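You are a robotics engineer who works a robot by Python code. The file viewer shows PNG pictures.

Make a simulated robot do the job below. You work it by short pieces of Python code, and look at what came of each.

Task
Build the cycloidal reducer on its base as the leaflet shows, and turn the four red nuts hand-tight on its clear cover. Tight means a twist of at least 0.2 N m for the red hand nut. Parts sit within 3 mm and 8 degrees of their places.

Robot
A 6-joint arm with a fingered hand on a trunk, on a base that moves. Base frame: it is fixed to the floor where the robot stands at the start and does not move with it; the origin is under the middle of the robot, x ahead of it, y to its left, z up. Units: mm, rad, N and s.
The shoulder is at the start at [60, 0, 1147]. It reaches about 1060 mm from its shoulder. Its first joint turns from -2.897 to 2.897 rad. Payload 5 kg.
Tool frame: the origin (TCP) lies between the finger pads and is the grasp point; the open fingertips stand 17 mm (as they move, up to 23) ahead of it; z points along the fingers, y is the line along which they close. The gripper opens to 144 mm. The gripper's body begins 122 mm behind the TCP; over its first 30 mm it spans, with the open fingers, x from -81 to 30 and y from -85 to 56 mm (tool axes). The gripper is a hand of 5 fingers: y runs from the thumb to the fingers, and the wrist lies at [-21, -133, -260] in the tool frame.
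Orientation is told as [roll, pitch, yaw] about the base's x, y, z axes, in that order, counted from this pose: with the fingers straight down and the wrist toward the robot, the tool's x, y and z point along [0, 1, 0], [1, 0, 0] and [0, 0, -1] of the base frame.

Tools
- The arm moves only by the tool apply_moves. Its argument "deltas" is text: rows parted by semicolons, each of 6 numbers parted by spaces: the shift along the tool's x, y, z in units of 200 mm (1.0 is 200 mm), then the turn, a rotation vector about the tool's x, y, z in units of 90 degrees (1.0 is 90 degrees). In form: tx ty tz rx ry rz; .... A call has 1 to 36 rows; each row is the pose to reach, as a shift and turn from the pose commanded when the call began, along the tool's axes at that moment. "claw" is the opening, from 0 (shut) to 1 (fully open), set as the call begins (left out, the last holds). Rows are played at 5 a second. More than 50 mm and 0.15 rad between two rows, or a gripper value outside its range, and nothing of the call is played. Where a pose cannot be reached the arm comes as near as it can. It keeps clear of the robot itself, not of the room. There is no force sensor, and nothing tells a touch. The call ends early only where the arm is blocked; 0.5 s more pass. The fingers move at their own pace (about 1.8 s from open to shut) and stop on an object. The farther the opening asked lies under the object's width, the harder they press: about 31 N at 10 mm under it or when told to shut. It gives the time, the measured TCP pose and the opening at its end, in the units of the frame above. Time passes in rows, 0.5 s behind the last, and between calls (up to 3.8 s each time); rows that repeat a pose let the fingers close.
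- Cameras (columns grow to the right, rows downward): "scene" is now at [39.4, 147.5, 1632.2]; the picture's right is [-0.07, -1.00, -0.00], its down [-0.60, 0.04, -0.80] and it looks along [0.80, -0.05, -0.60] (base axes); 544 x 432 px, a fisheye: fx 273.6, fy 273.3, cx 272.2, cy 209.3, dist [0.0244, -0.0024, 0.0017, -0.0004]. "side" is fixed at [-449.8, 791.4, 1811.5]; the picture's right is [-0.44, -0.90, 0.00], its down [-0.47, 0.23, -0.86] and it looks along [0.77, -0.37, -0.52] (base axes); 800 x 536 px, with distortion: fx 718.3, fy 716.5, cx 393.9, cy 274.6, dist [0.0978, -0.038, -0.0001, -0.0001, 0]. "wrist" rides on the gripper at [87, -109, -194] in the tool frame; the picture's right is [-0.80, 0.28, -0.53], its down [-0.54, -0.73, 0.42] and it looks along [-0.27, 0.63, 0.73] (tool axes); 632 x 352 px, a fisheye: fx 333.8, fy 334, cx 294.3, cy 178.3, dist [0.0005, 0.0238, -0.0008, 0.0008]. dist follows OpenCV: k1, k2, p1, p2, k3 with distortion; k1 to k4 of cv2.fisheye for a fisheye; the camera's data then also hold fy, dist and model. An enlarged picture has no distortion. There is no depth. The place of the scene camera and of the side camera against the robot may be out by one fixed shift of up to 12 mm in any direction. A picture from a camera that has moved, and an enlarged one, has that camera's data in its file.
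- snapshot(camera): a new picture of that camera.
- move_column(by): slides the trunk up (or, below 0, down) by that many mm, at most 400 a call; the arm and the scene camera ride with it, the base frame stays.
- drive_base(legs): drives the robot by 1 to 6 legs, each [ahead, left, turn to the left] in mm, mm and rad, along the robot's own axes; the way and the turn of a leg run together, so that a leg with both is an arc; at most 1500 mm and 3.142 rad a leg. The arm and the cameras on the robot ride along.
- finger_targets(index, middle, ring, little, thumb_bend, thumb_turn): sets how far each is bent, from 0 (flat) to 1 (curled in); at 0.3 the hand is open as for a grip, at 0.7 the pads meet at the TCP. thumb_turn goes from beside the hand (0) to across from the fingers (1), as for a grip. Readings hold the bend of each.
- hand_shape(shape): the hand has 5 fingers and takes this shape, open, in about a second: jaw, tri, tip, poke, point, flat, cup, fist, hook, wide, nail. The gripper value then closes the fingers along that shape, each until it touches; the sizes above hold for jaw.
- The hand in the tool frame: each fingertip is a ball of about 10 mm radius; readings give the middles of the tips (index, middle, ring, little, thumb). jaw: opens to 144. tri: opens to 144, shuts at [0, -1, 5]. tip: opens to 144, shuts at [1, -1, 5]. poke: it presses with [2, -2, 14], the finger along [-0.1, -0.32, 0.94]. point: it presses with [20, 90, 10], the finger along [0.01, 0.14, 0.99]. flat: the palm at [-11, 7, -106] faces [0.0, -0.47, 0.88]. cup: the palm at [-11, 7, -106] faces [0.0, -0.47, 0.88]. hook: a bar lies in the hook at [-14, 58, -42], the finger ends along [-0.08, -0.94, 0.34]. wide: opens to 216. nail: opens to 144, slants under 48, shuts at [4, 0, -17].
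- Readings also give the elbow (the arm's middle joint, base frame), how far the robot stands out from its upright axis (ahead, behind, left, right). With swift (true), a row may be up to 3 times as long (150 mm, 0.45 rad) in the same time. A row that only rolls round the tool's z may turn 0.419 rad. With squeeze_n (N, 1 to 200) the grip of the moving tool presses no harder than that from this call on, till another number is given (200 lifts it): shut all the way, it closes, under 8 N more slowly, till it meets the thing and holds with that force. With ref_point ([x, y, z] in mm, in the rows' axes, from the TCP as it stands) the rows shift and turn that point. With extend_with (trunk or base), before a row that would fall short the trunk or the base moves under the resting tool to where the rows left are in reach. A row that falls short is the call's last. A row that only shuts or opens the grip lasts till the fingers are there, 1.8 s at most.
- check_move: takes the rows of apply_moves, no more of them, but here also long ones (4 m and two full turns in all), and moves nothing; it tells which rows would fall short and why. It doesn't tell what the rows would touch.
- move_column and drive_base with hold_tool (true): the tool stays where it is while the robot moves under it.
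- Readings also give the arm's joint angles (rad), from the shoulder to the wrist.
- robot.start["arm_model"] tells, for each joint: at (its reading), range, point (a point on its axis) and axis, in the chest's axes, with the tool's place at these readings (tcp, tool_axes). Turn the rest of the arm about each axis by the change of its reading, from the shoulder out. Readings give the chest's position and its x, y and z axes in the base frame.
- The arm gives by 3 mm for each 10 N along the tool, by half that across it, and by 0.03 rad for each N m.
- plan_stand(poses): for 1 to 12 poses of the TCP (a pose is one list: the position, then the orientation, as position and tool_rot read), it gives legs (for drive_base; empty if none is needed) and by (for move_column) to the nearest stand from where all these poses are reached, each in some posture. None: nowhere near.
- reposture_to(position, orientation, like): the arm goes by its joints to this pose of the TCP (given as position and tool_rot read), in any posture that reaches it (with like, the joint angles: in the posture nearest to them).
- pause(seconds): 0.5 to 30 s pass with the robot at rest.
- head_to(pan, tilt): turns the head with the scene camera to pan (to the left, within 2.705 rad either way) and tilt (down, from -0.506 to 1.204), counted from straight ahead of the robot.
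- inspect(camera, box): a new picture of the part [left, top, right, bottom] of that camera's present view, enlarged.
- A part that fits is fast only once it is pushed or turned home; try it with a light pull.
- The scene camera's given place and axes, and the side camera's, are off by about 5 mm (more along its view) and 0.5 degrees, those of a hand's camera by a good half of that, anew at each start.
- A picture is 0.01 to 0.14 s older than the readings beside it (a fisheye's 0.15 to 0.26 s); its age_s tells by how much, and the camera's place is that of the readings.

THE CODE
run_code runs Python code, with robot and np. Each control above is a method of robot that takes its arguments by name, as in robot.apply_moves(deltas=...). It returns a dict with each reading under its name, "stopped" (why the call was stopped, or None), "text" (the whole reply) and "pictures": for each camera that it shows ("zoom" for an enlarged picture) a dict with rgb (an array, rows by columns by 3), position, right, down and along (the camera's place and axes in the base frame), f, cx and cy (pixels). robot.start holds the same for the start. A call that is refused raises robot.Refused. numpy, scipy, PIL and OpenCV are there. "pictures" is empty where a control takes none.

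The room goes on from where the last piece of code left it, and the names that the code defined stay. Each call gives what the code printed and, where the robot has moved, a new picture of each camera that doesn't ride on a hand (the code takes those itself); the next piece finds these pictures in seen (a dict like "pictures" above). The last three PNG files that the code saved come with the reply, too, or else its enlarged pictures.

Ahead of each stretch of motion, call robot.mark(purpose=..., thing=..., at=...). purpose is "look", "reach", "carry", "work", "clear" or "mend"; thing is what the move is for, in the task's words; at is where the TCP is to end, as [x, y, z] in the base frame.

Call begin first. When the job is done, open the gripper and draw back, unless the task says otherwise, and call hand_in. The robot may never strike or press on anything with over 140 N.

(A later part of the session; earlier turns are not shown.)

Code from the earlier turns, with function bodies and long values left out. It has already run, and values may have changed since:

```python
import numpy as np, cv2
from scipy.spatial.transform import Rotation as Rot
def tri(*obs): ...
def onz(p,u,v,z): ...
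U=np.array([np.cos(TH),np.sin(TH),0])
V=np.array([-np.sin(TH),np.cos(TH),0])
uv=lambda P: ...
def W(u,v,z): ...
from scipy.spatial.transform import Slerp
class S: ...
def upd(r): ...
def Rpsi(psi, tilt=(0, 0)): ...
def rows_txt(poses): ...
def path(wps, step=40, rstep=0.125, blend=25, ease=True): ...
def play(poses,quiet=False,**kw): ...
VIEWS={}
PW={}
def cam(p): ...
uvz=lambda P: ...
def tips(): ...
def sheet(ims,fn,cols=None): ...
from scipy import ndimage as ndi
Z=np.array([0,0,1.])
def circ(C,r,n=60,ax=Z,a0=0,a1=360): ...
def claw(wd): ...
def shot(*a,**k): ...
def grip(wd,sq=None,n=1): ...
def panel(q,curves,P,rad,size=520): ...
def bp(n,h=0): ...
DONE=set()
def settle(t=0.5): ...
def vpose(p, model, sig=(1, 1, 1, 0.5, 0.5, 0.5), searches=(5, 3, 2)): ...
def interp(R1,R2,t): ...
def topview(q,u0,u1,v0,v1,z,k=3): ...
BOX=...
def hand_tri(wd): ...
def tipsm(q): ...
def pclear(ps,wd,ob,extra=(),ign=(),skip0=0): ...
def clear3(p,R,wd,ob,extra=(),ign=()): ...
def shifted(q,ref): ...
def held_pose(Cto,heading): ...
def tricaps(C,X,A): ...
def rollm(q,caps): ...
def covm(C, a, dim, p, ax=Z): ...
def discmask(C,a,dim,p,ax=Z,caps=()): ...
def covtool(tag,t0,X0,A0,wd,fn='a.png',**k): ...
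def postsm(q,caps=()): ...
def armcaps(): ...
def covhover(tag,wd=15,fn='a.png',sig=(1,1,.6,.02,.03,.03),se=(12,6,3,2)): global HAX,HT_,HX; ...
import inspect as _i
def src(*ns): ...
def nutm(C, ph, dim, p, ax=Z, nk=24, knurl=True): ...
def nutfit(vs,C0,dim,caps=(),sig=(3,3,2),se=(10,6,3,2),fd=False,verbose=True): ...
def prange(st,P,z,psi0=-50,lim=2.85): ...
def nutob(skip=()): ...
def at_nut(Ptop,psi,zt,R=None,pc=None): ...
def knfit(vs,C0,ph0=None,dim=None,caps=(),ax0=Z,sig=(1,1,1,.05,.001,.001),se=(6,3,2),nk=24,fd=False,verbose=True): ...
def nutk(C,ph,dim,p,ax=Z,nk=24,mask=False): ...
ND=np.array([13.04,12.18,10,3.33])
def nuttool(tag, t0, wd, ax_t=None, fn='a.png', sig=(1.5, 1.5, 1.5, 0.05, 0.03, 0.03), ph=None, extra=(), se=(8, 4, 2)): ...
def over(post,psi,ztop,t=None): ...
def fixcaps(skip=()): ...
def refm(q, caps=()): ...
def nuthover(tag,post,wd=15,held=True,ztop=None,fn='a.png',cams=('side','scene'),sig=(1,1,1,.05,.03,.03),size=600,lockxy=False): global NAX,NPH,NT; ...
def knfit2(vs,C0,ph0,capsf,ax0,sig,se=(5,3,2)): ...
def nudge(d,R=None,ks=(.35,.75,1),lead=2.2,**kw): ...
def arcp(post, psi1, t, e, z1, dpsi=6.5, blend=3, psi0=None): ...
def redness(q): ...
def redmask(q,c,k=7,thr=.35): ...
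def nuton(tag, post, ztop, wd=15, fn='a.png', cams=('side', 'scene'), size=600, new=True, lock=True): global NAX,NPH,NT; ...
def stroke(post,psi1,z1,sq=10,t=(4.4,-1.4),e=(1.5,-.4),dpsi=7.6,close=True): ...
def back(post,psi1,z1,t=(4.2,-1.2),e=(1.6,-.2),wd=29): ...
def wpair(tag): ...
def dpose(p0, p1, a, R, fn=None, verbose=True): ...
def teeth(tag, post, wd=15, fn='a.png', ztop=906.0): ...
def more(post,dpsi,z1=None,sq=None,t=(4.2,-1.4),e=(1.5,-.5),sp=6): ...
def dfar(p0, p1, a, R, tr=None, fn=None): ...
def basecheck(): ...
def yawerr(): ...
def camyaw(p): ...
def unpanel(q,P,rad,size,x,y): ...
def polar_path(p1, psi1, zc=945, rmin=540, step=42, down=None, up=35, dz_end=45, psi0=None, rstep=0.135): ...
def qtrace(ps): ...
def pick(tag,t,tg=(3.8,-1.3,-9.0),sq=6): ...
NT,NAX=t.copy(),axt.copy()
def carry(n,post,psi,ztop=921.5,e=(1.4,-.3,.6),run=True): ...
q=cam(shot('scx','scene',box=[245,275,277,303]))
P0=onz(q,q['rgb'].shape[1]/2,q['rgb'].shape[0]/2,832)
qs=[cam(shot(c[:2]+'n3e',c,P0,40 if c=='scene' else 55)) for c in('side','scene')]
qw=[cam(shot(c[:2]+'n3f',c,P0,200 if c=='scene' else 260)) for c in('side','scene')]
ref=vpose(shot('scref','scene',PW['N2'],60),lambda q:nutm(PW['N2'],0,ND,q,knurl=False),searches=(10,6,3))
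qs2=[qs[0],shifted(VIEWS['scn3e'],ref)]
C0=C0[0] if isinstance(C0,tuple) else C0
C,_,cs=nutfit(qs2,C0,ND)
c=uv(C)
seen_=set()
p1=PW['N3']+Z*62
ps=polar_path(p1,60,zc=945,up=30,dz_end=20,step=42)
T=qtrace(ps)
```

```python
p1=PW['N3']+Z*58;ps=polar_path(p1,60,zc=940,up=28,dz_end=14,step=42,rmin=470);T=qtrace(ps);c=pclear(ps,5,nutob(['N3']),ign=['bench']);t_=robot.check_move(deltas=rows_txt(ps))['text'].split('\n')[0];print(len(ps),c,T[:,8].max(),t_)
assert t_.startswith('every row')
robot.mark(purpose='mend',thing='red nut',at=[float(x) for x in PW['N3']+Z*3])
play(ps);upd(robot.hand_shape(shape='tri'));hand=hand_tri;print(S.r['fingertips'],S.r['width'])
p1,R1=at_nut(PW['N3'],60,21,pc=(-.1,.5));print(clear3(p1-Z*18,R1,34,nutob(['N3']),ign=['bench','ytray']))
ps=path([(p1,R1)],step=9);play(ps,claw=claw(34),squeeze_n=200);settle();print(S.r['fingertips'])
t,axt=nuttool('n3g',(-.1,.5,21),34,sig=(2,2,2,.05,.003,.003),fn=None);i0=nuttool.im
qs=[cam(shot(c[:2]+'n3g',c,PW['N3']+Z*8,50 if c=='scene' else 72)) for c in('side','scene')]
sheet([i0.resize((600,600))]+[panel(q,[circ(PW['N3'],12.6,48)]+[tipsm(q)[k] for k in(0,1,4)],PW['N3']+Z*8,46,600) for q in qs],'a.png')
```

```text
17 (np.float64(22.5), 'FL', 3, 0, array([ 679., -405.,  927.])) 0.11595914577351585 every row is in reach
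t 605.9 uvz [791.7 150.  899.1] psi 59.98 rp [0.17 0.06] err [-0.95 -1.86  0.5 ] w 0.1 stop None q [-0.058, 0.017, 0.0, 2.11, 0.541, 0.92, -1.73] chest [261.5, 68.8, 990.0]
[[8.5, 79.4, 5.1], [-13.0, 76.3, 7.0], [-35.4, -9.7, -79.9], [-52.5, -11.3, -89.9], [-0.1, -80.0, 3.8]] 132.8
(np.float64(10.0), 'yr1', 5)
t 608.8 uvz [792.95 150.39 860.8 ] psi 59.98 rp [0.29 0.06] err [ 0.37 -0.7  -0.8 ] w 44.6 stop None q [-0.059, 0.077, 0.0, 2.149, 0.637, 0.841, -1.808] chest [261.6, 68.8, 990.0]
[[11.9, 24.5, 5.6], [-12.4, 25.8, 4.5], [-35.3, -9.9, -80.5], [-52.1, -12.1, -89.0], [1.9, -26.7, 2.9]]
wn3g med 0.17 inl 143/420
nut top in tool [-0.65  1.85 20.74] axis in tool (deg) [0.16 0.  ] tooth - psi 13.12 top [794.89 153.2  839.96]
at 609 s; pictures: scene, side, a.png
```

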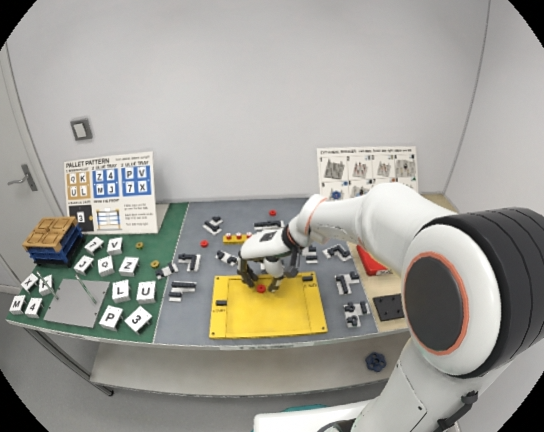

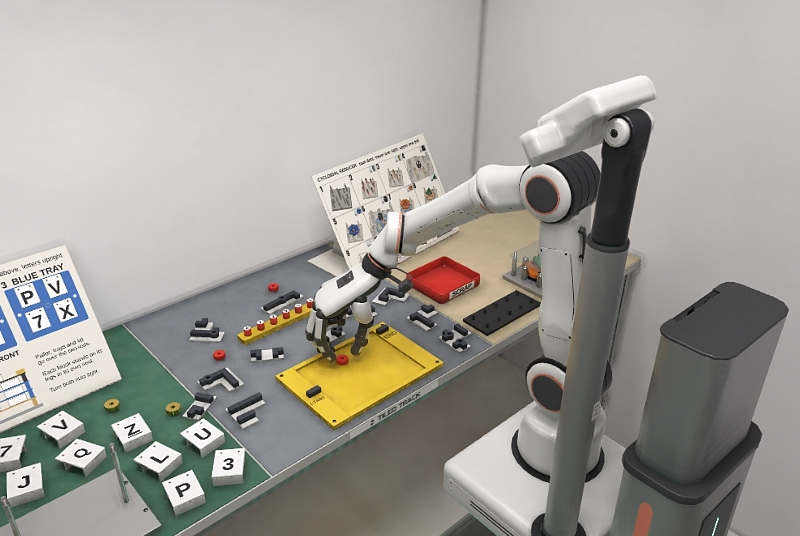

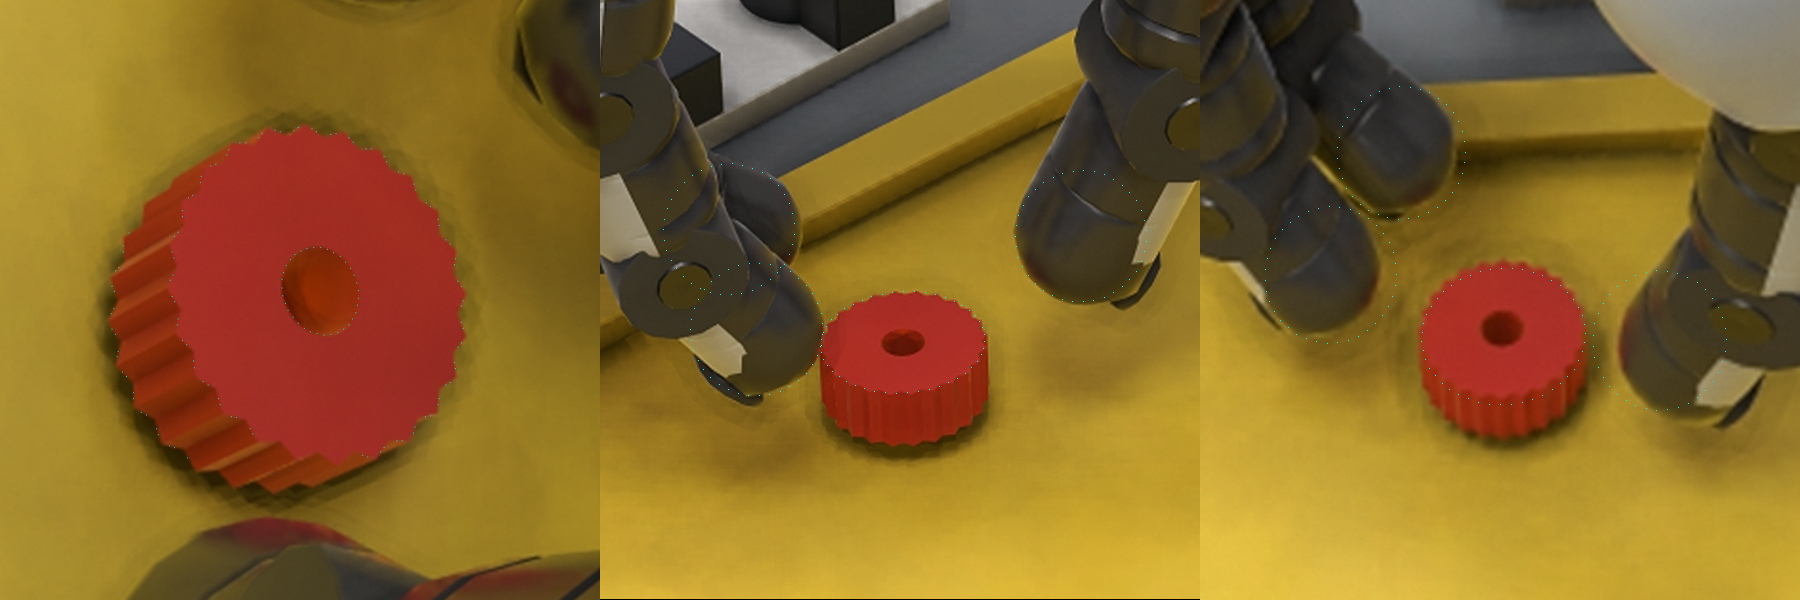

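```python
def down3(t,tg=(-.1,.2,2.6),tilt=-1.5):
    P=S.cp+S.cR@t;R=Rpsi(S.psi,(tilt,0));d=P-R@np.array(tg)-S.cp
    play([(S.cp+d*[1,1,0]*min(1,k*2.5)+Z*d[2]*k,interp(S.cR,R,min(1,k*2))) for k in (.15,.42,.7,.9,1)]);settle()
down3(t);print(S.r['fingertips'],S.r['width'])
t,axt=nuttool('n3h',(-.1,.2,2.8),32,sig=(1.5,1.5,1.5,.05,.003,.003),fn=None);i0=nuttool.im
qs=[cam(shot(c[:2]+'n3h',c,PW['N3'],42 if c=='scene' else 60)) for c in('side','scene')]
sheet([i0.resize((600,600))]+[panel(q,[circ(PW['N3'],12.6,48)]+[tipsm(q)[k] for k in(0,1,4)],PW['N3'],40,600) for q in qs],'a.png')
```

```text
t 610.9 uvz [794.6  150.36 844.3 ] psi 59.98 rp [-0.23 -1.38] err [ 1.03 -1.7   0.84] w 33.3 stop None q [-0.051, 0.099, 0.0, 2.178, 0.735, 0.805, -1.901] chest [261.4, 68.7, 990.1]
[[11.1, 27.1, 6.4], [-12.8, 27.0, 6.0], [-35.9, -9.7, -77.6], [-50.4, -12.4, -88.2], [0.5, -27.4, 2.8]] 33.3
wn3h med 0.15 inl 147/420
nut top in tool [-0.14  0.75  3.78] axis in tool (deg) [-0.27  1.24] tooth - psi 13.23 top [795.72 151.88 841.83]
at 611 s; pictures: scene, side, a.png
```

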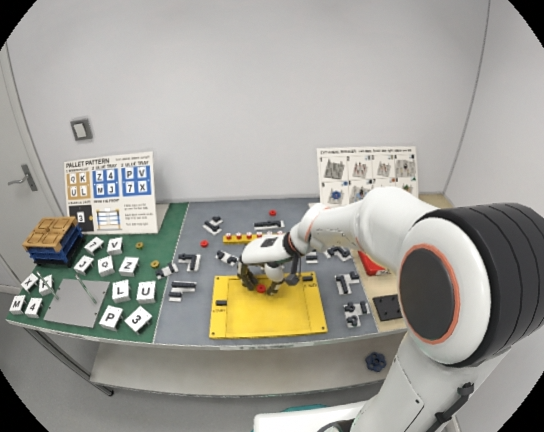

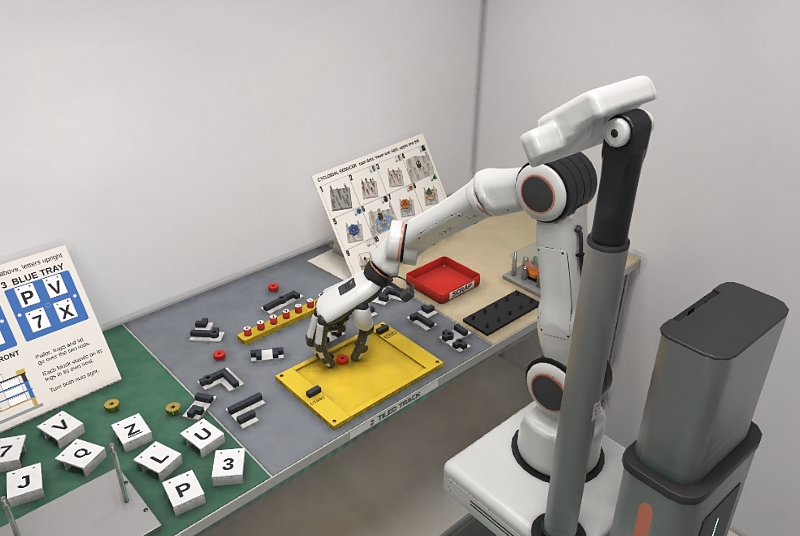

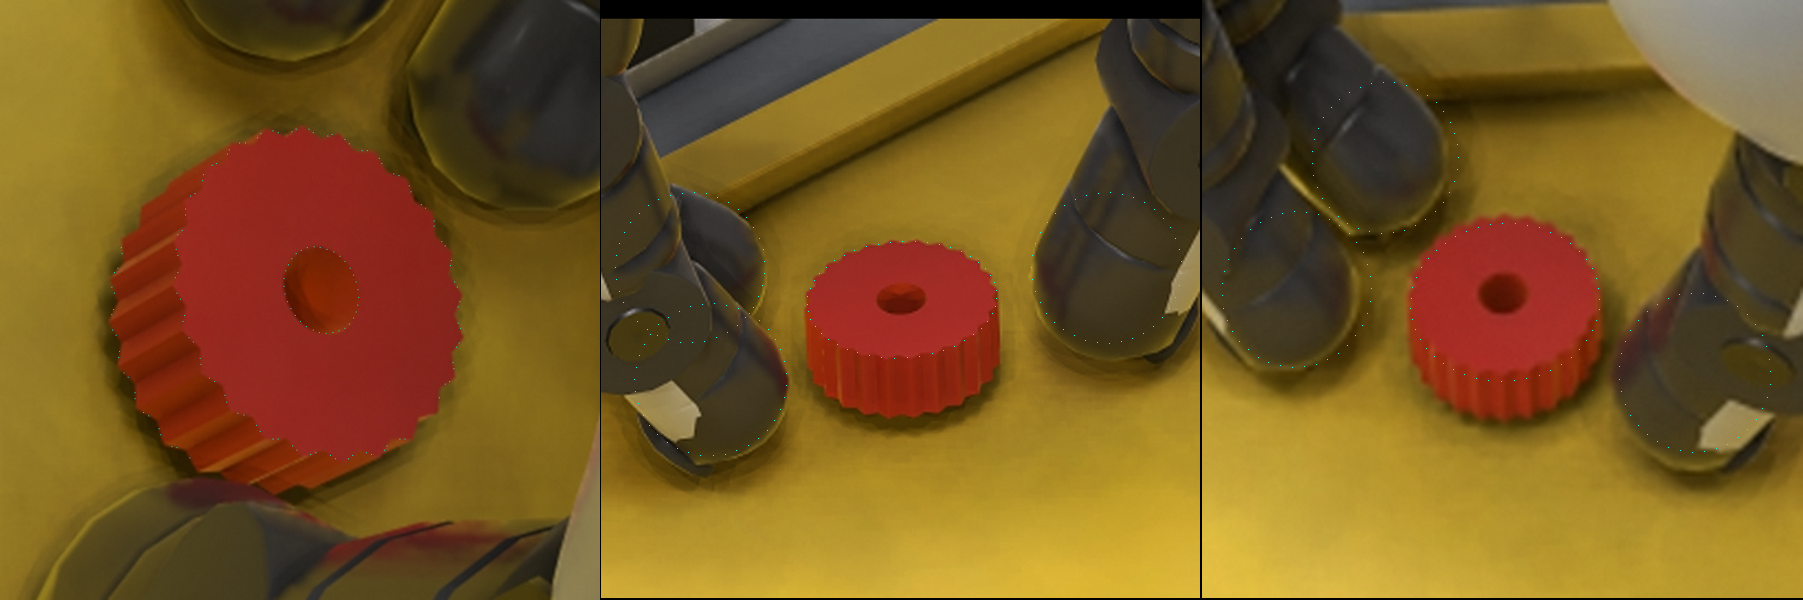

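```python
z0=S.p[2];P=S.cp+S.cR@t;R=Rpsi(S.psi,(-2.5,0));d=P-R@np.array([-.1,.5,1.6])-S.cp;print(uvz(d))
play([(S.cp+d*k,interp(S.cR,R,k)) for k in (.6,1)]);print(S.r['fingertips'])
grip(0,6);print(S.r['fingertips'],S.r['width'])
t,axt=nuttool('n3i',(-.1,.5,2.5),20,sig=(1.5,1.5,1.5,.05,.03,.03),fn=None);i0=nuttool.im
qs=[cam(shot(c[:2]+'n3i',c,PW['N3'],42 if c=='scene' else 60)) for c in('side','scene')]
sheet([i0.resize((600,600))]+[panel(q,[circ(PW['N3'],12.6,48)]+[tipsm(q)[k] for k in(0,1,4)],PW['N3'],36,600) for q in qs],'a.png')
print('ball heights',tips()[[0,1,4],2].round(1))
```

```text
[ 0.18  0.22 -2.18]
t 612.0 uvz [794.62 150.45 844.7 ] psi 59.98 rp [-0.11 -2.23] err [ 0.92 -1.85  3.42] w 33.8 stop None q [-0.042, 0.099, 0.0, 2.183, 0.761, 0.81, -1.932] chest [261.2, 68.4, 990.2]
[[11.1, 27.1, 6.4], [-12.8, 27.0, 6.0], [-35.9, -9.7, -77.6], [-50.4, -12.4, -88.2], [-0.4, -28.9, 3.0]]
t 613.3 uvz [794.47 149.87 844.7 ] psi 59.98 rp [-0.11 -1.83] err [ 0.92 -2.45  3.42] w 15.8 stop None q [-0.044, 0.099, 0.0, 2.182, 0.75, 0.812, -1.923] chest [261.2, 68.4, 990.0]
[13.4, 13.2, 6.2] [-0.1, -24.1, 3.5]
[[13.4, 13.2, 6.2], [-12.9, 15.0, 5.2], [-35.5, -10.1, -80.9], [-50.7, -11.3, -90.1], [-0.1, -24.1, 3.5]] 15.8
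wn3i med 0.17 inl 96/420
nut top in tool [-0.51 -3.21  4.06] axis in tool (deg) [-0.79  1.85] tooth - psi 4.04 top [793.32 147.75 840.77]
ball heights [838.9 840.  840.4]
at 613 s; pictures: scene, side, a.png
```

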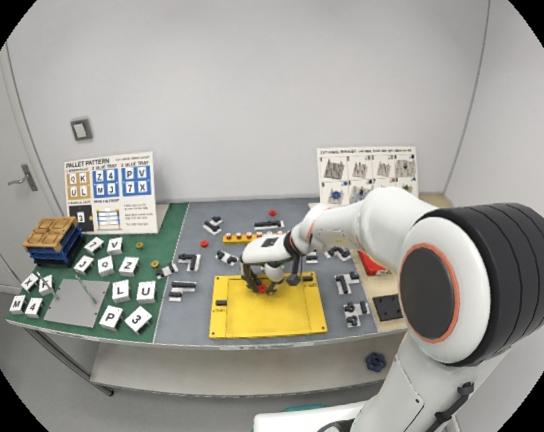

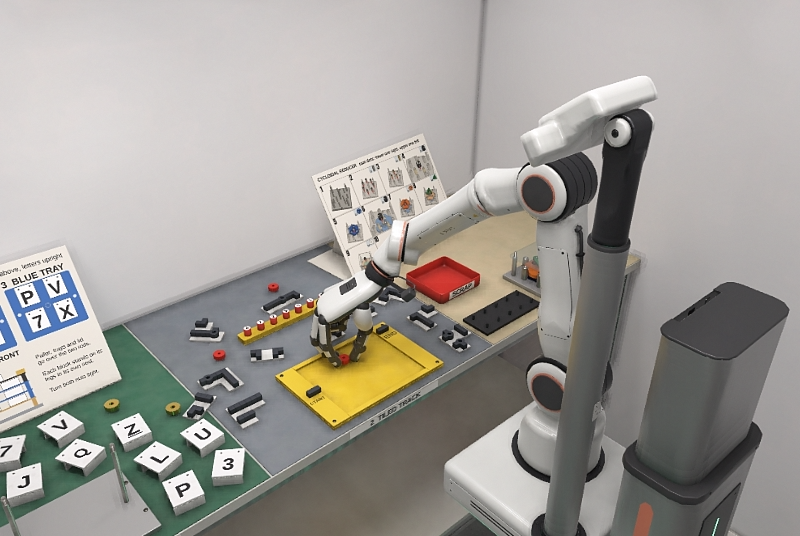

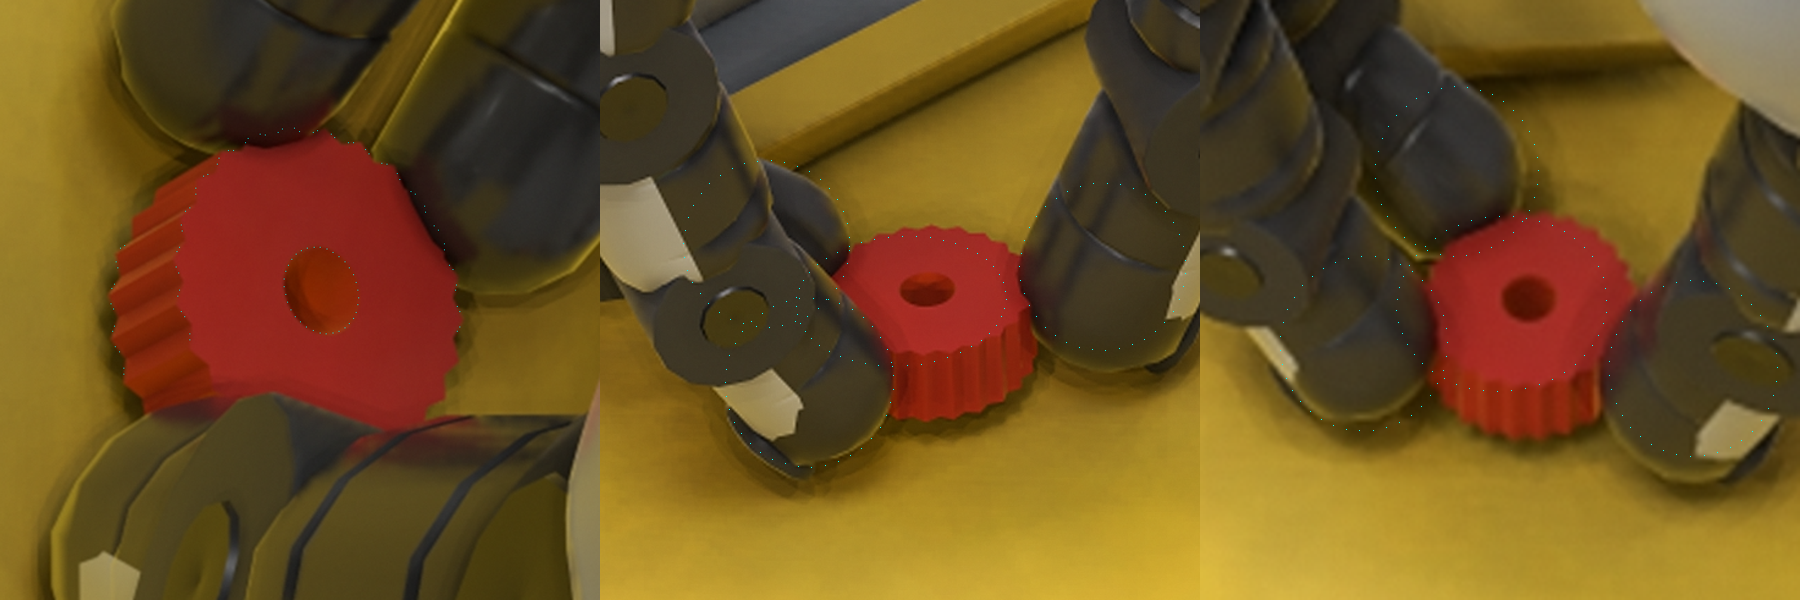

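```python
play([(S.cp+Z*k,S.cR) for k in (3,7,10)]);print(S.r['fingertips'],S.r['width'])
t1,ax1=nuttool('n3j',t,17,ax_t=axt,sig=(1.5,1.5,1.5,.05,.05,.05),fn=None);i0=nuttool.im
settle(1.5);print(S.r['fingertips'],S.r['width'])
t2,ax2=nuttool('n3k',t1,17,ax_t=ax1,sig=(1.5,1.5,1.5,.05,.05,.05),fn=None);i1=nuttool.im
P=S.p+S.R@t2;q=cam(shot('sin3k','side',P,60))
sheet([i0.resize((600,600)),i1.resize((600,600)),panel(q,[tipsm(q)[k] for k in(0,1,4)],P,36,600)],'a.png')
```

```text
t 614.4 uvz [793.88 153.04 850.5 ] psi 59.87 rp [-0.06 -2.41] err [-0.48  0.45 -0.78] w 13.0 stop None q [-0.04, 0.087, 0.0, 2.182, 0.75, 0.824, -1.925] chest [261.6, 68.8, 990.0]
[[12.6, 13.7, 6.6], [-12.9, 16.4, 5.7], [-35.2, -7.9, -90.5], [-52.8, -9.6, -98.2], [0.0, -22.9, 5.0]] 13.0
wn3j med 0.16 inl 98/420
nut top in tool [-1.07 -1.42  4.49] axis in tool (deg) [0.21 3.41] tooth - psi 6.50 top [795.79 150.79 847.16]
[[12.6, 13.7, 6.6], [-12.9, 16.4, 5.7], [-34.8, -6.7, -89.0], [-52.7, -8.7, -97.4], [-0.3, -23.9, 3.0]] 13.5
wn3k med 0.19 inl 96/420
nut top in tool [-1.16 -1.69  4.43] axis in tool (deg) [0.27 3.9 ] tooth - psi 6.27 top [795.65 150.4  846.97]
at 616 s; pictures: scene, side, a.png
```

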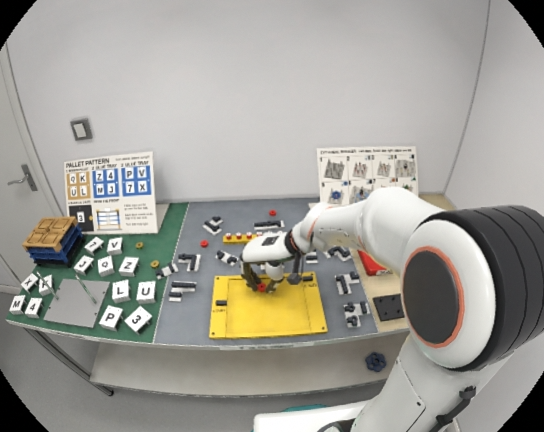

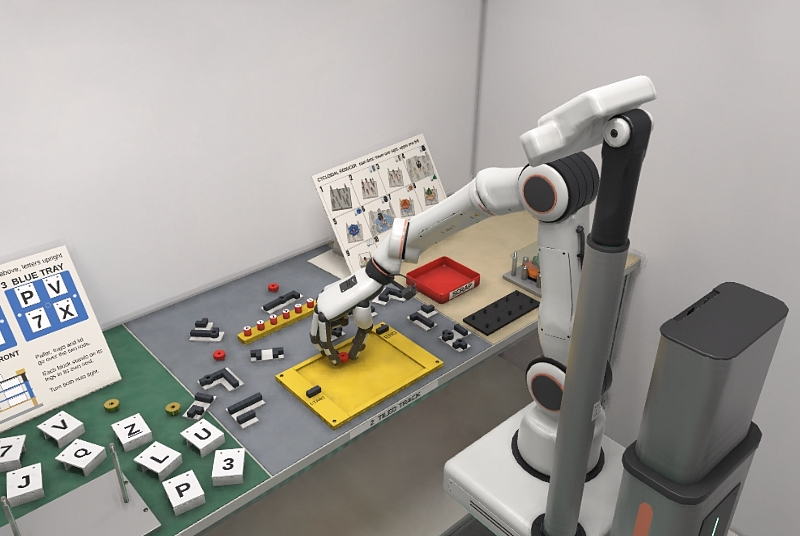

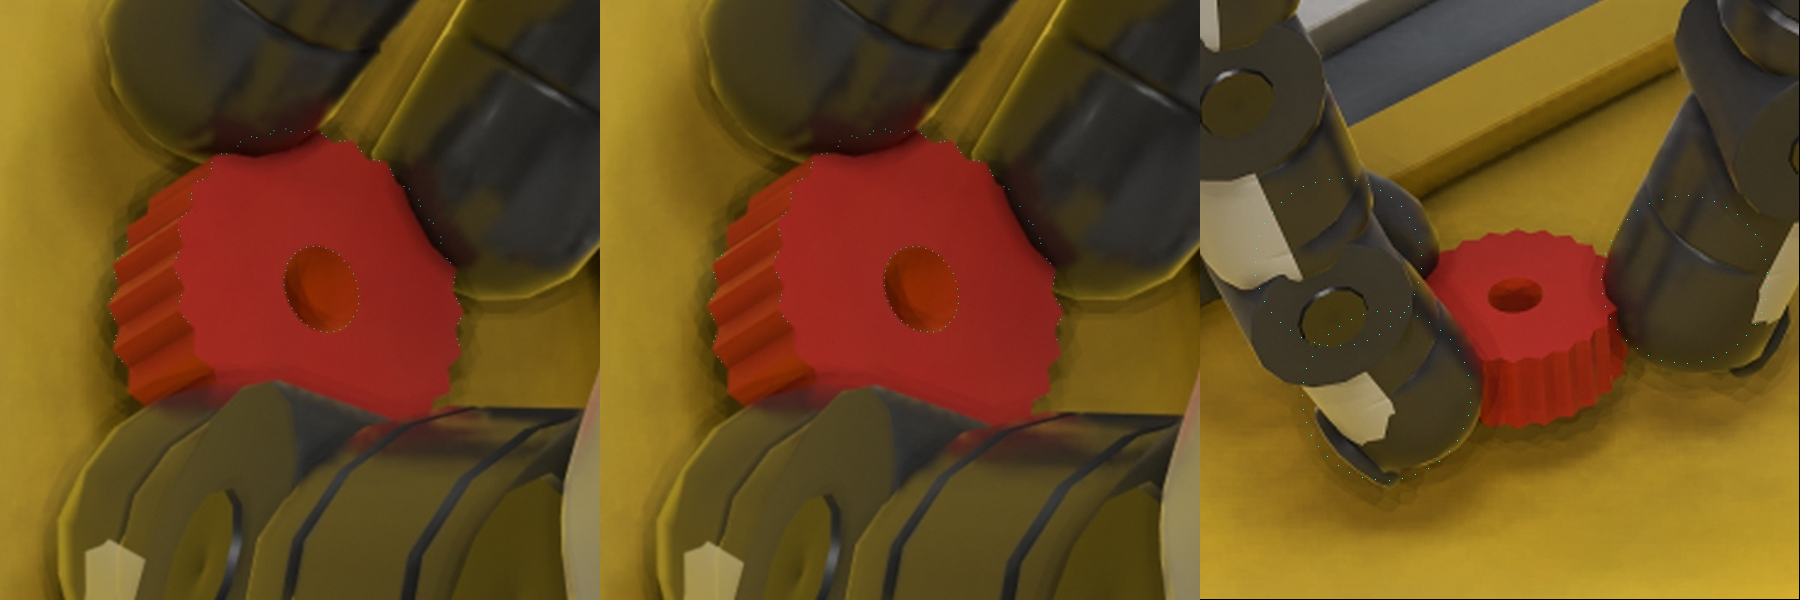

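```python
TILT=(-3.,0)
def Rp(psi): return Rpsi(psi,TILT)
for fn_ in ('polar_path','arcp'):
    exec(_i.getsource(globals()[fn_]).replace('Rpsi(','Rp('))
def carry(n,post,psi,ztop=921.5,e=(1.6,-.4,.9),lift=(5,13),purpose='carry',wd=17):
    R1=Rp(psi);A=R1@NAX;p1=np.r_[bp(post)[:2],ztop]-R1@NT+14*A*[1,1,0]-W(*e)
    p0=S.cp.copy();ps=[(p0+Z*k,S.cR) for k in lift];S.cp=ps[-1][0] if ps else p0
    try: ps+=polar_path(p1,psi,zc=952,up=45,dz_end=20,step=38,rmin=500)
    finally: S.cp=p0
    ex=[(NT+[0,0,2],NT+[0,0,3],13)];T=qtrace(ps);t_=robot.check_move(deltas=rows_txt(ps[:36]))['text'].split('\n')[0]
    c=pclear(ps,wd,nutob([n,post]),ex,ign=['bench','ytray'],skip0=1);print(len(ps),c,t_,'max dq %.2f'%T[:,8].max(),'q end',T[-1,:7].round(2))
    if t_.startswith('every row') and c[0]>5 and T[:,8].max()<.3:
        robot.mark(purpose=purpose,thing='red nut',at=[float(x) for x in p1-Z*12]);play(ps);S.psi=psi;settle();DONE.add(n);return True
    return False
NT,NAX=t2.copy(),ax2.copy()
if carry('N3','FL',58,lift=()):
    print(S.r['fingertips'],S.r['width']);a_,R_,C,A=nuthover('n3l','FL',wd=17)
```

```text
20 (np.float64(12.5), 'cover', 19, 19, array([ 674., -403.,  925.])) every row is in reach max dq 0.09 q end [ 1.09  0.52  0.    1.4  -0.06  1.98 -2.84]
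t 620.9 uvz [ 674.06 -403.75  924.  ] psi 58.38 rp [ 0.   -3.04] err [ 0.22 -0.57 -1.11] w 12.8 stop None q [1.089, 0.511, 0.0, 1.4, -0.063, 1.981, -2.841] chest [262.5, 66.2, 990.8]
[[12.0, 12.7, 6.0], [-11.9, 16.2, 5.3], [-36.1, -7.3, -90.1], [-51.3, -9.0, -98.6], [-0.1, -23.6, 4.7]] 12.8
true [ 675.65 -403.78  925.48] true-cmd [ 1.65 -0.65  0.37  2.56  0.    6.01] read-cmd [ 0.13 -0.73 -0.91] camread-cmd [ 1.78 -0.67  1.04]
wzn3l med 0.47 inl 87/420; sizn3l med 0.89 inl 2/420; sczn3l med 0.52 inl 83/420
top z 921.57 top-stud [ 0.13 -0.37] bottom-stud [ 0.7  -0.22] tilt [-2.3 -0.6] in tool [-1.35 -1.96  3.8 ] tooth 5.90 tooth-psi 7.56 psi true 58.34
at 621 s; pictures: scene, side, a.png
```

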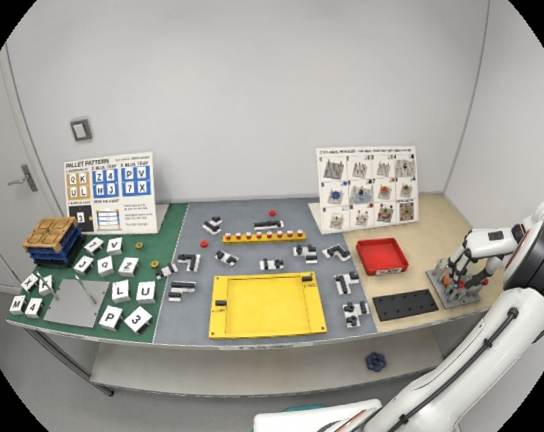

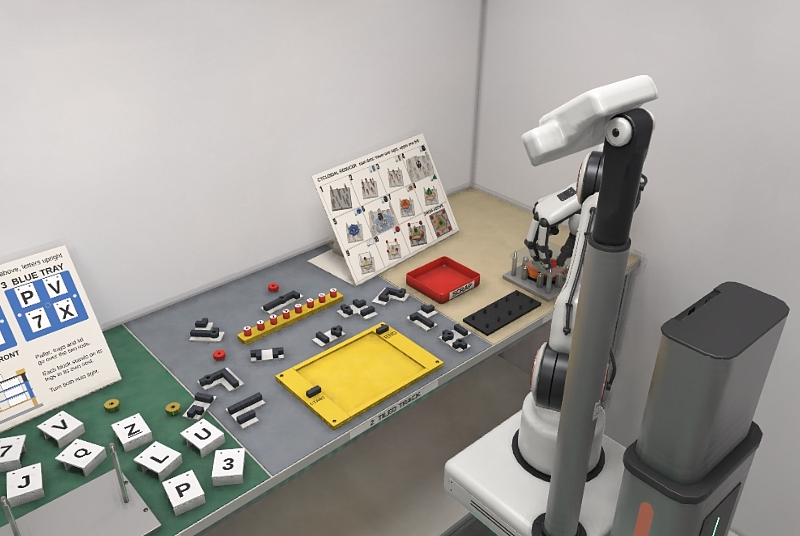

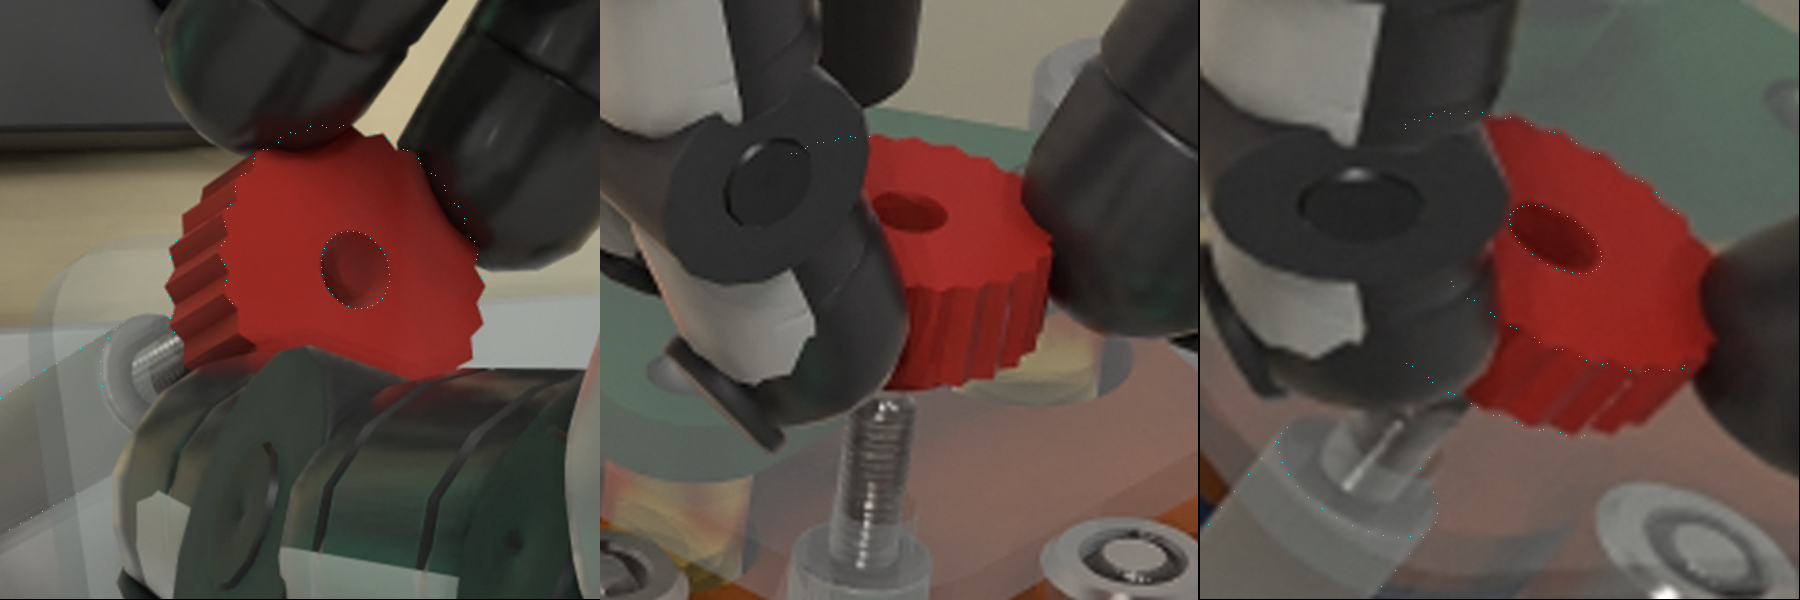

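```python
def seek(post,a_,R_,hb,k=.85,R=None,**kw):
    # bring the collar's underside over the stud at height hb
    R=S.cR if R is None else R;Rt=R@S.cR.T@R_;Bt=NT-14*NAX;d=bp(post,hb)-(a_+Rt@Bt);d0=(R_-Rt)@Bt
    d=d0+(d-d0)*[k,k,1];print('move',uvz(d));nudge(d,R,**kw)
TILT=(-1.5,0);seek('FL',a_,R_,70.8,R=Rp(58))
a_,R_,C,A=nuthover('n3m','FL',wd=17)
```

```text
move [-0.35  0.59 -3.9 ]
t 622.1 uvz [ 673.41 -403.47  921.6 ] psi 57.86 rp [ 0.   -1.55] err [ 0.01 -0.95  0.38] w 12.8 stop None q [1.082, 0.497, 0.0, 1.422, -0.058, 1.941, -2.817] chest [262.5, 66.2, 990.8]
true [ 674.76 -403.15  921.49] true-cmd [ 1.11 -0.59  0.27  5.6  -2.52 -0.46] read-cmd [-1.87 -0.78 -0.32] camread-cmd [ 0.58 -1.19 -0.06]
wzn3m med 0.45 inl 82/420; sizn3m med 1.79 inl 0/420; sczn3m med 0.62 inl 73/420
top z 917.89 top-stud [-0.99  0.12] bottom-stud [-0.56 -0.05] tilt [-1.8  0.7] in tool [-1.24 -2.1   3.53] tooth 5.56 tooth-psi 7.59 psi true 57.97
at 623 s; pictures: scene, side, a.png
```

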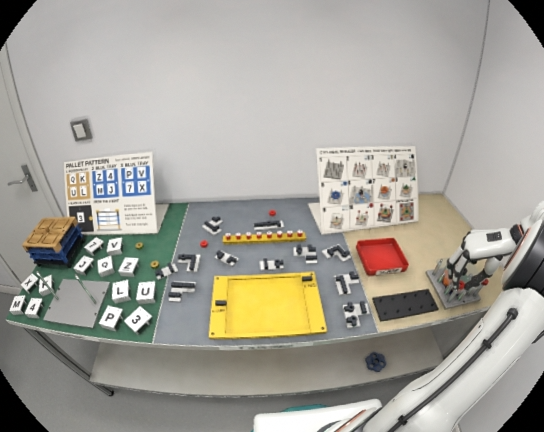

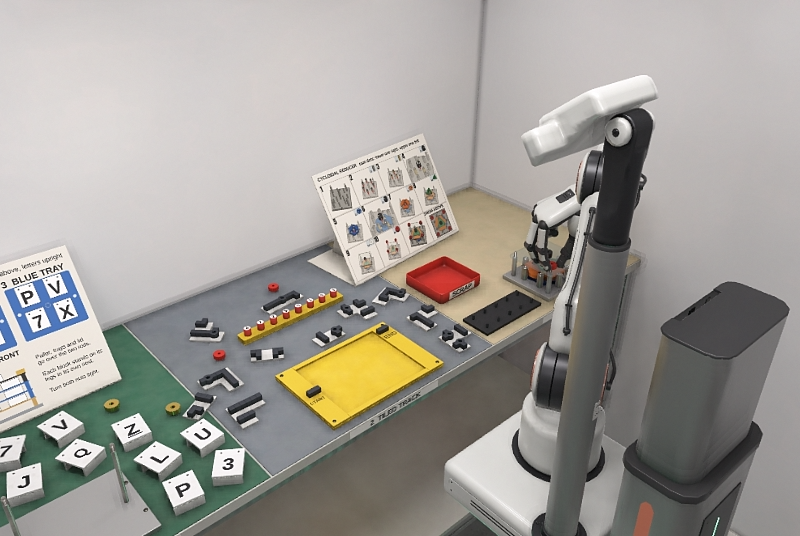

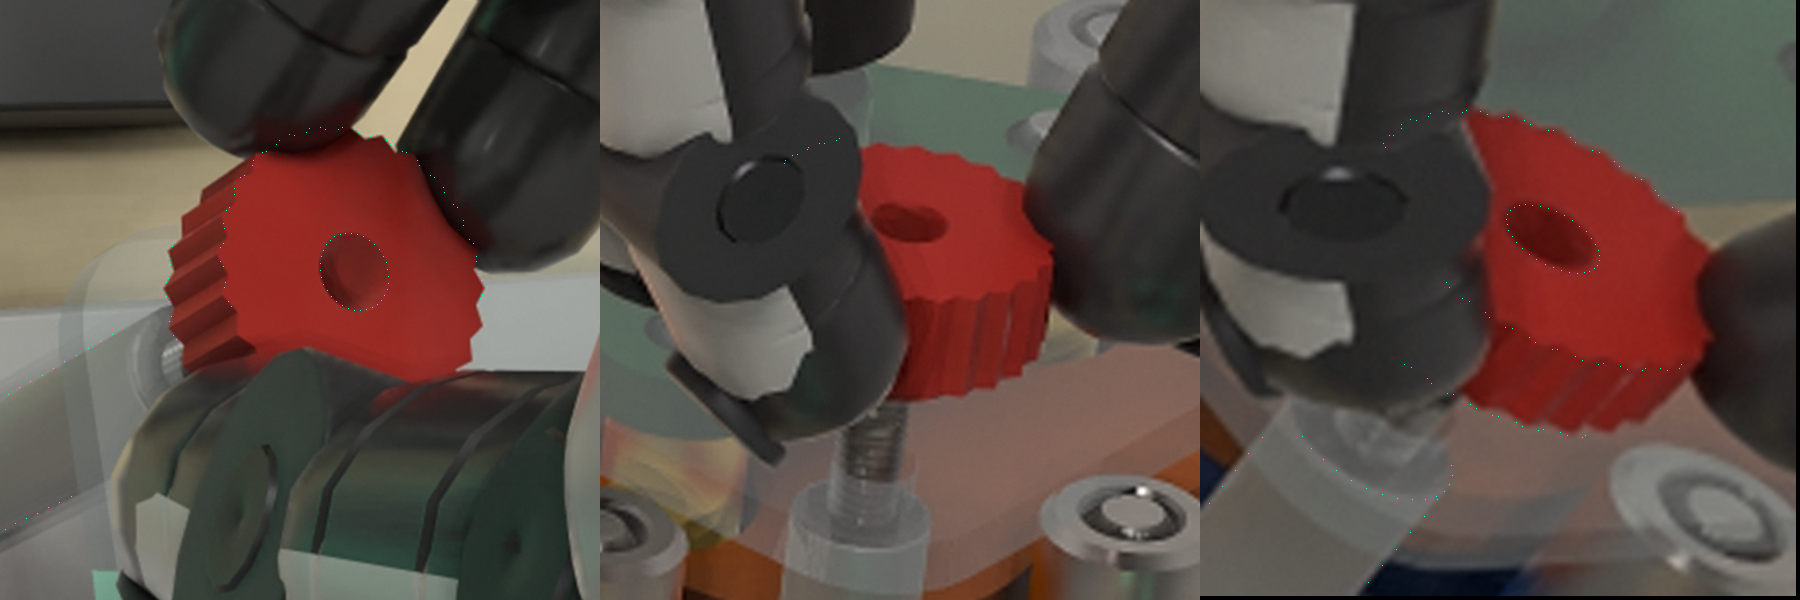

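```python
nudge(U*.55+V*.05-Z*9.6,ks=(.08,.22,.42,.65,.87,1),lead=10)
a_,R_,C=nuton('n3n','FL',909.8,wd=17,lock=False)
```

```text
t 624.0 uvz [ 673.48 -403.59  913.7 ] psi 57.86 rp [-0.06 -1.66] err [-0.41 -1.24  2.08] w 13.0 stop None q [1.08, 0.504, 0.0, 1.433, -0.044, 1.918, -2.815] chest [262.5, 66.2, 990.9]
true [ 675.63 -402.85  912.85] true-cmd [ 1.43 -0.35  1.23  2.98 -2.55 -1.08] read-cmd [-0.63 -1.11  2.18] camread-cmd [1.81 0.61 1.3 ]
wzn3n med 0.53 inl 79/420; sizn3n med 0.68 inl 61/420; sczn3n med 0.54 inl 75/420
top z 909.84 top-stud [-0.01  0.04] in tool [-1.53 -2.33  2.94] tooth 5.84 tooth-psi 7.90 psi true 57.94 tips [12.0, 12.7, 6.0] [0.7, -22.9, 3.8]
at 624 s; pictures: scene, side, a.png
```

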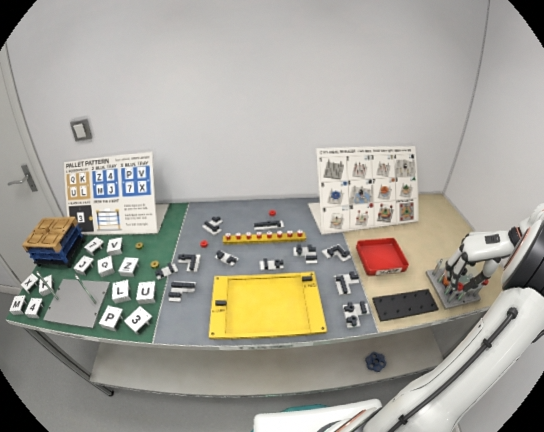

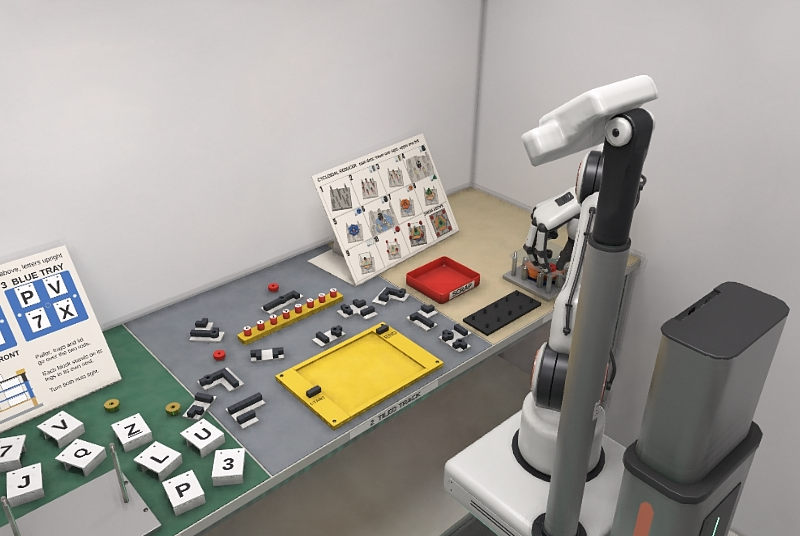

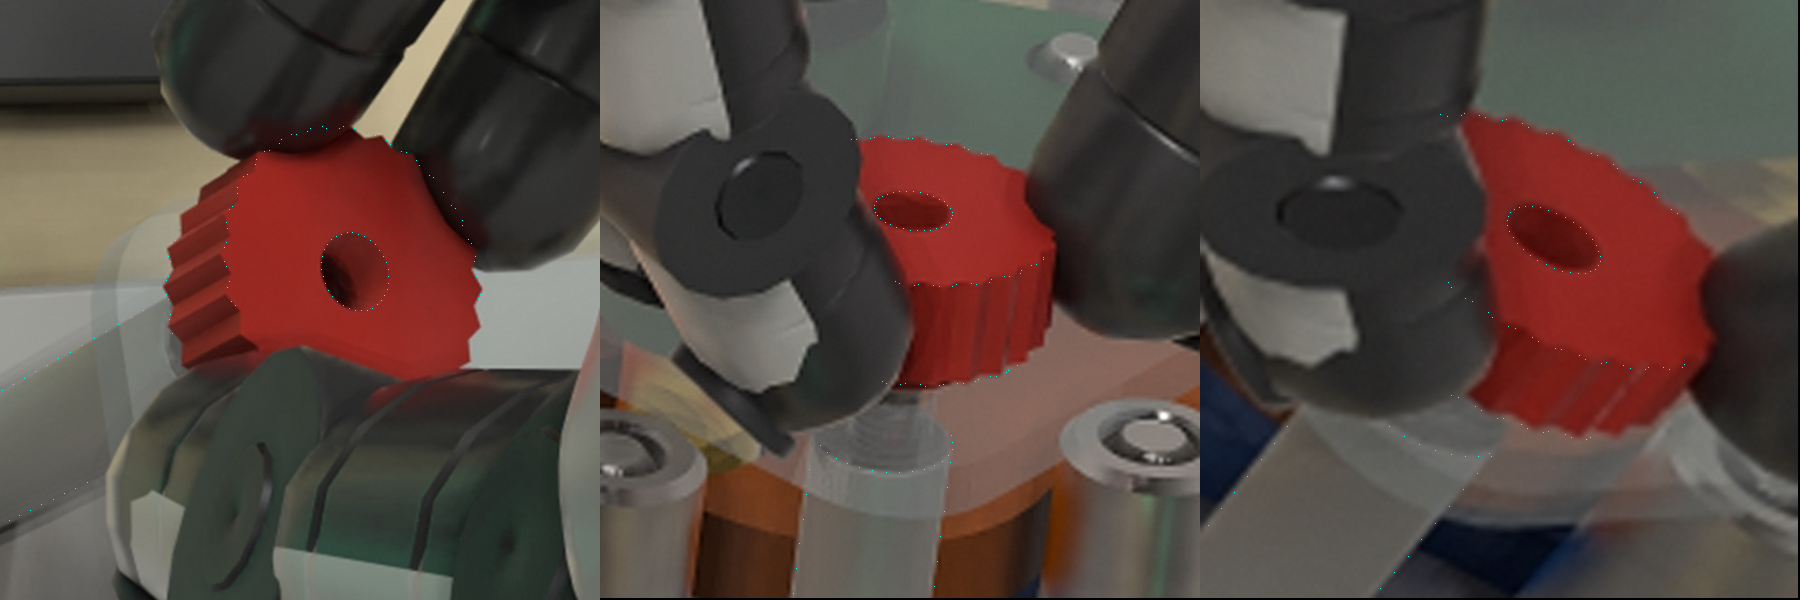

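```python
def strokeplan(post,psi1,z1,t,e=(1.5,-.4),dpsi=8.3):
    ps=arcp(post,psi1,t,e,z1,dpsi=dpsi);T=qtrace(ps);print(len(ps),'q min',T[:,:7].min(0).round(2),'max',T[:,:7].max(0).round(2),'ik',T[:,7].max().round(2),'dq',T[:,8].max().round(2),pclear(ps,17,nutob([post]),ign=['bench','cover']),robot.check_move(deltas=rows_txt(ps[:36]))['text'].split('\n')[0]);return ps
for p_ in(-255,-262,-268): ps=strokeplan('FL',p_,911.2,(-1.3,-2.2),dpsi=9.7)
```

```text
34 q min [ 0.6  -0.06  0.    1.11 -1.18  0.41 -2.74] max [1.14 0.71 0.   2.17 0.57 2.62 2.55] ik 0.0 dq 0.54 (np.float64(24.8), 'knob', 6, 8, array([ 677., -405.,  912.])) would fall short: row 20, 21, 22, 23, 24, 25, 26, 27, 28, 29, 30, 31, 32, 33, 34 (row 20: joint 6 at its end (1 is at the shoulder); short by 1.0 mm and 2.845 rad; another posture of the arm reaches the last pose; with extend_with the robot looks for a place from which the rows are in reach)
35 q min [ 0.6  -0.06  0.    1.11 -1.18  0.41 -2.74] max [1.14 0.71 0.   2.17 0.57 2.62 2.7 ] ik 0.0 dq 0.53 (np.float64(24.8), 'knob', 6, 8, array([ 677., -405.,  912.])) would fall short: row 20, 21, 22, 23, 24, 25, 26, 27, 28, 29, 30, 31, 32, 33, 34, 35 (row 20: joint 6 at its end (1 is at the shoulder); short by 2.0 mm and 2.862 rad; another posture of the arm reaches the last pose; with extend_with the robot looks for a place from which the rows are in reach)
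35 q min [ 0.6  -0.06  0.    1.11 -1.18  0.41 -2.74] max [1.14 0.71 0.   2.17 0.57 2.62 2.83] ik 0.0 dq 0.55 (np.float64(24.7), 'knob', 6, 8, array([ 677., -405.,  912.])) would fall short: row 20, 21, 22, 23, 24, 25, 26, 27, 28, 29, 30, 31, 32, 33, 34, 35 (row 20: joint 6 at its end (1 is at the shoulder); short by 2.0 mm and 2.793 rad; another posture of the arm reaches the last pose; with extend_with the robot looks for a place from which the rows are in reach)
at 624 s; pictures: scene, side
```

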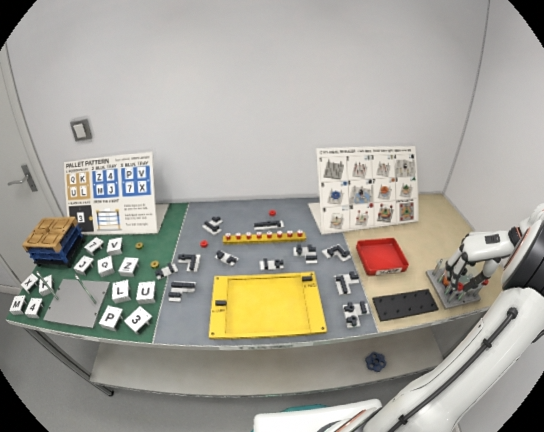

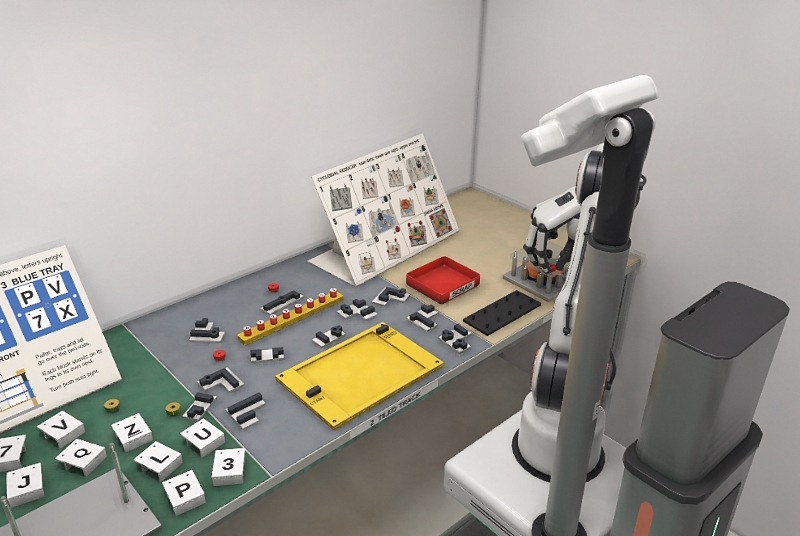

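```python
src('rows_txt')
def rows_txt(poses):
    o=[];prev=np.zeros(3)
    for p,R in poses:
        d=S.cR.T@(np.array(p)-S.cp)/200;r=Rot.from_matrix(S.cR.T@R).as_rotvec();n=np.linalg.norm(r)
        if n>1e-6:
            c=[r,r*(1-2*np.pi/n)];r=min(c,key=lambda x:np.linalg.norm(x-prev))
        prev=r;o.append(' '.join('%.5f'%x for x in np.r_[d,r/(np.pi/2)]))
    return '; '.join(o)
def arcv(post,psi1,t,e,z1,dmax=8.35,dq=.3,zf=None):
    # rows about the stud, slowed where the wrist joints run fast; split in calls of at most 35 rows, each eased
    fine=arcp(post,psi1,t,e,z1,dpsi=2.,blend=12);T=qtrace(fine);n=len(fine);R=[S.cR]+[r for _,r in fine];P=np.array([S.cp]+[p for p,_ in fine])
    da=np.array([np.degrees(Rot.from_matrix(R[i].T@R[i+1]).magnitude()) for i in range(n)]);dj=T[:,8].copy();dj[0]=dj[1]*da[0]/da[1]
    s=np.r_[0,np.cumsum(np.maximum(da/dmax,ndi.gaussian_filter1d(dj,2)/dq))];al=np.r_[0,np.cumsum(da)];sl=Slerp(s,Rot.from_matrix(np.array(R)))
    nc=int(np.ceil((s[-1]+.1)/33.5));out=[]
    for c in range(nc):
        L=s[-1]/nc;m=int(np.ceil(L+1.1));v=np.minimum(1,np.minimum((np.arange(m)+1.)/2.,(m-np.arange(m)-.2)/2.));x=np.minimum(c*L+np.cumsum(v)/v.sum()*L,s[-1]);part=[]
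        for xi in x:
            p=np.array([np.interp(xi,s,P[:,k]) for k in range(3)])
            if zf: p[2]+=zf(np.interp(xi,s,al)/al[-1])
            part.append((p,sl([xi]).as_matrix()[0]))
        out.append(part)
    assert T[:,7].max()<.5
    return out
for p_ in(-255,-262,-268):
    cs=arcv('FL',p_,(-1.3,-2.2),(1.5,-.4),911.2);al=sum(cs,[]);T=qtrace(al);print([len(c) for c in cs],T[:,8].max().round(2),T[-1].round(2),robot.check_move(deltas=rows_txt(al[1::2]+al[-1:]))['text'].split('\n')[0])
```

```text
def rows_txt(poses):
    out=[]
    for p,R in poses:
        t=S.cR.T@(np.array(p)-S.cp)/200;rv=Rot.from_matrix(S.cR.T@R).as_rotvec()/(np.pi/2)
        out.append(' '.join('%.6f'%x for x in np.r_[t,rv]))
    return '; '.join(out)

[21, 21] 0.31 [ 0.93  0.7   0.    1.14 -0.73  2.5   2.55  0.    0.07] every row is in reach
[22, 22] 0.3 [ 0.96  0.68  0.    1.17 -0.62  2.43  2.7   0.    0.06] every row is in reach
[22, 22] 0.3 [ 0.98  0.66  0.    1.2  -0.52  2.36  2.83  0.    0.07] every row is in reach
at 624 s; pictures: scene, side
```

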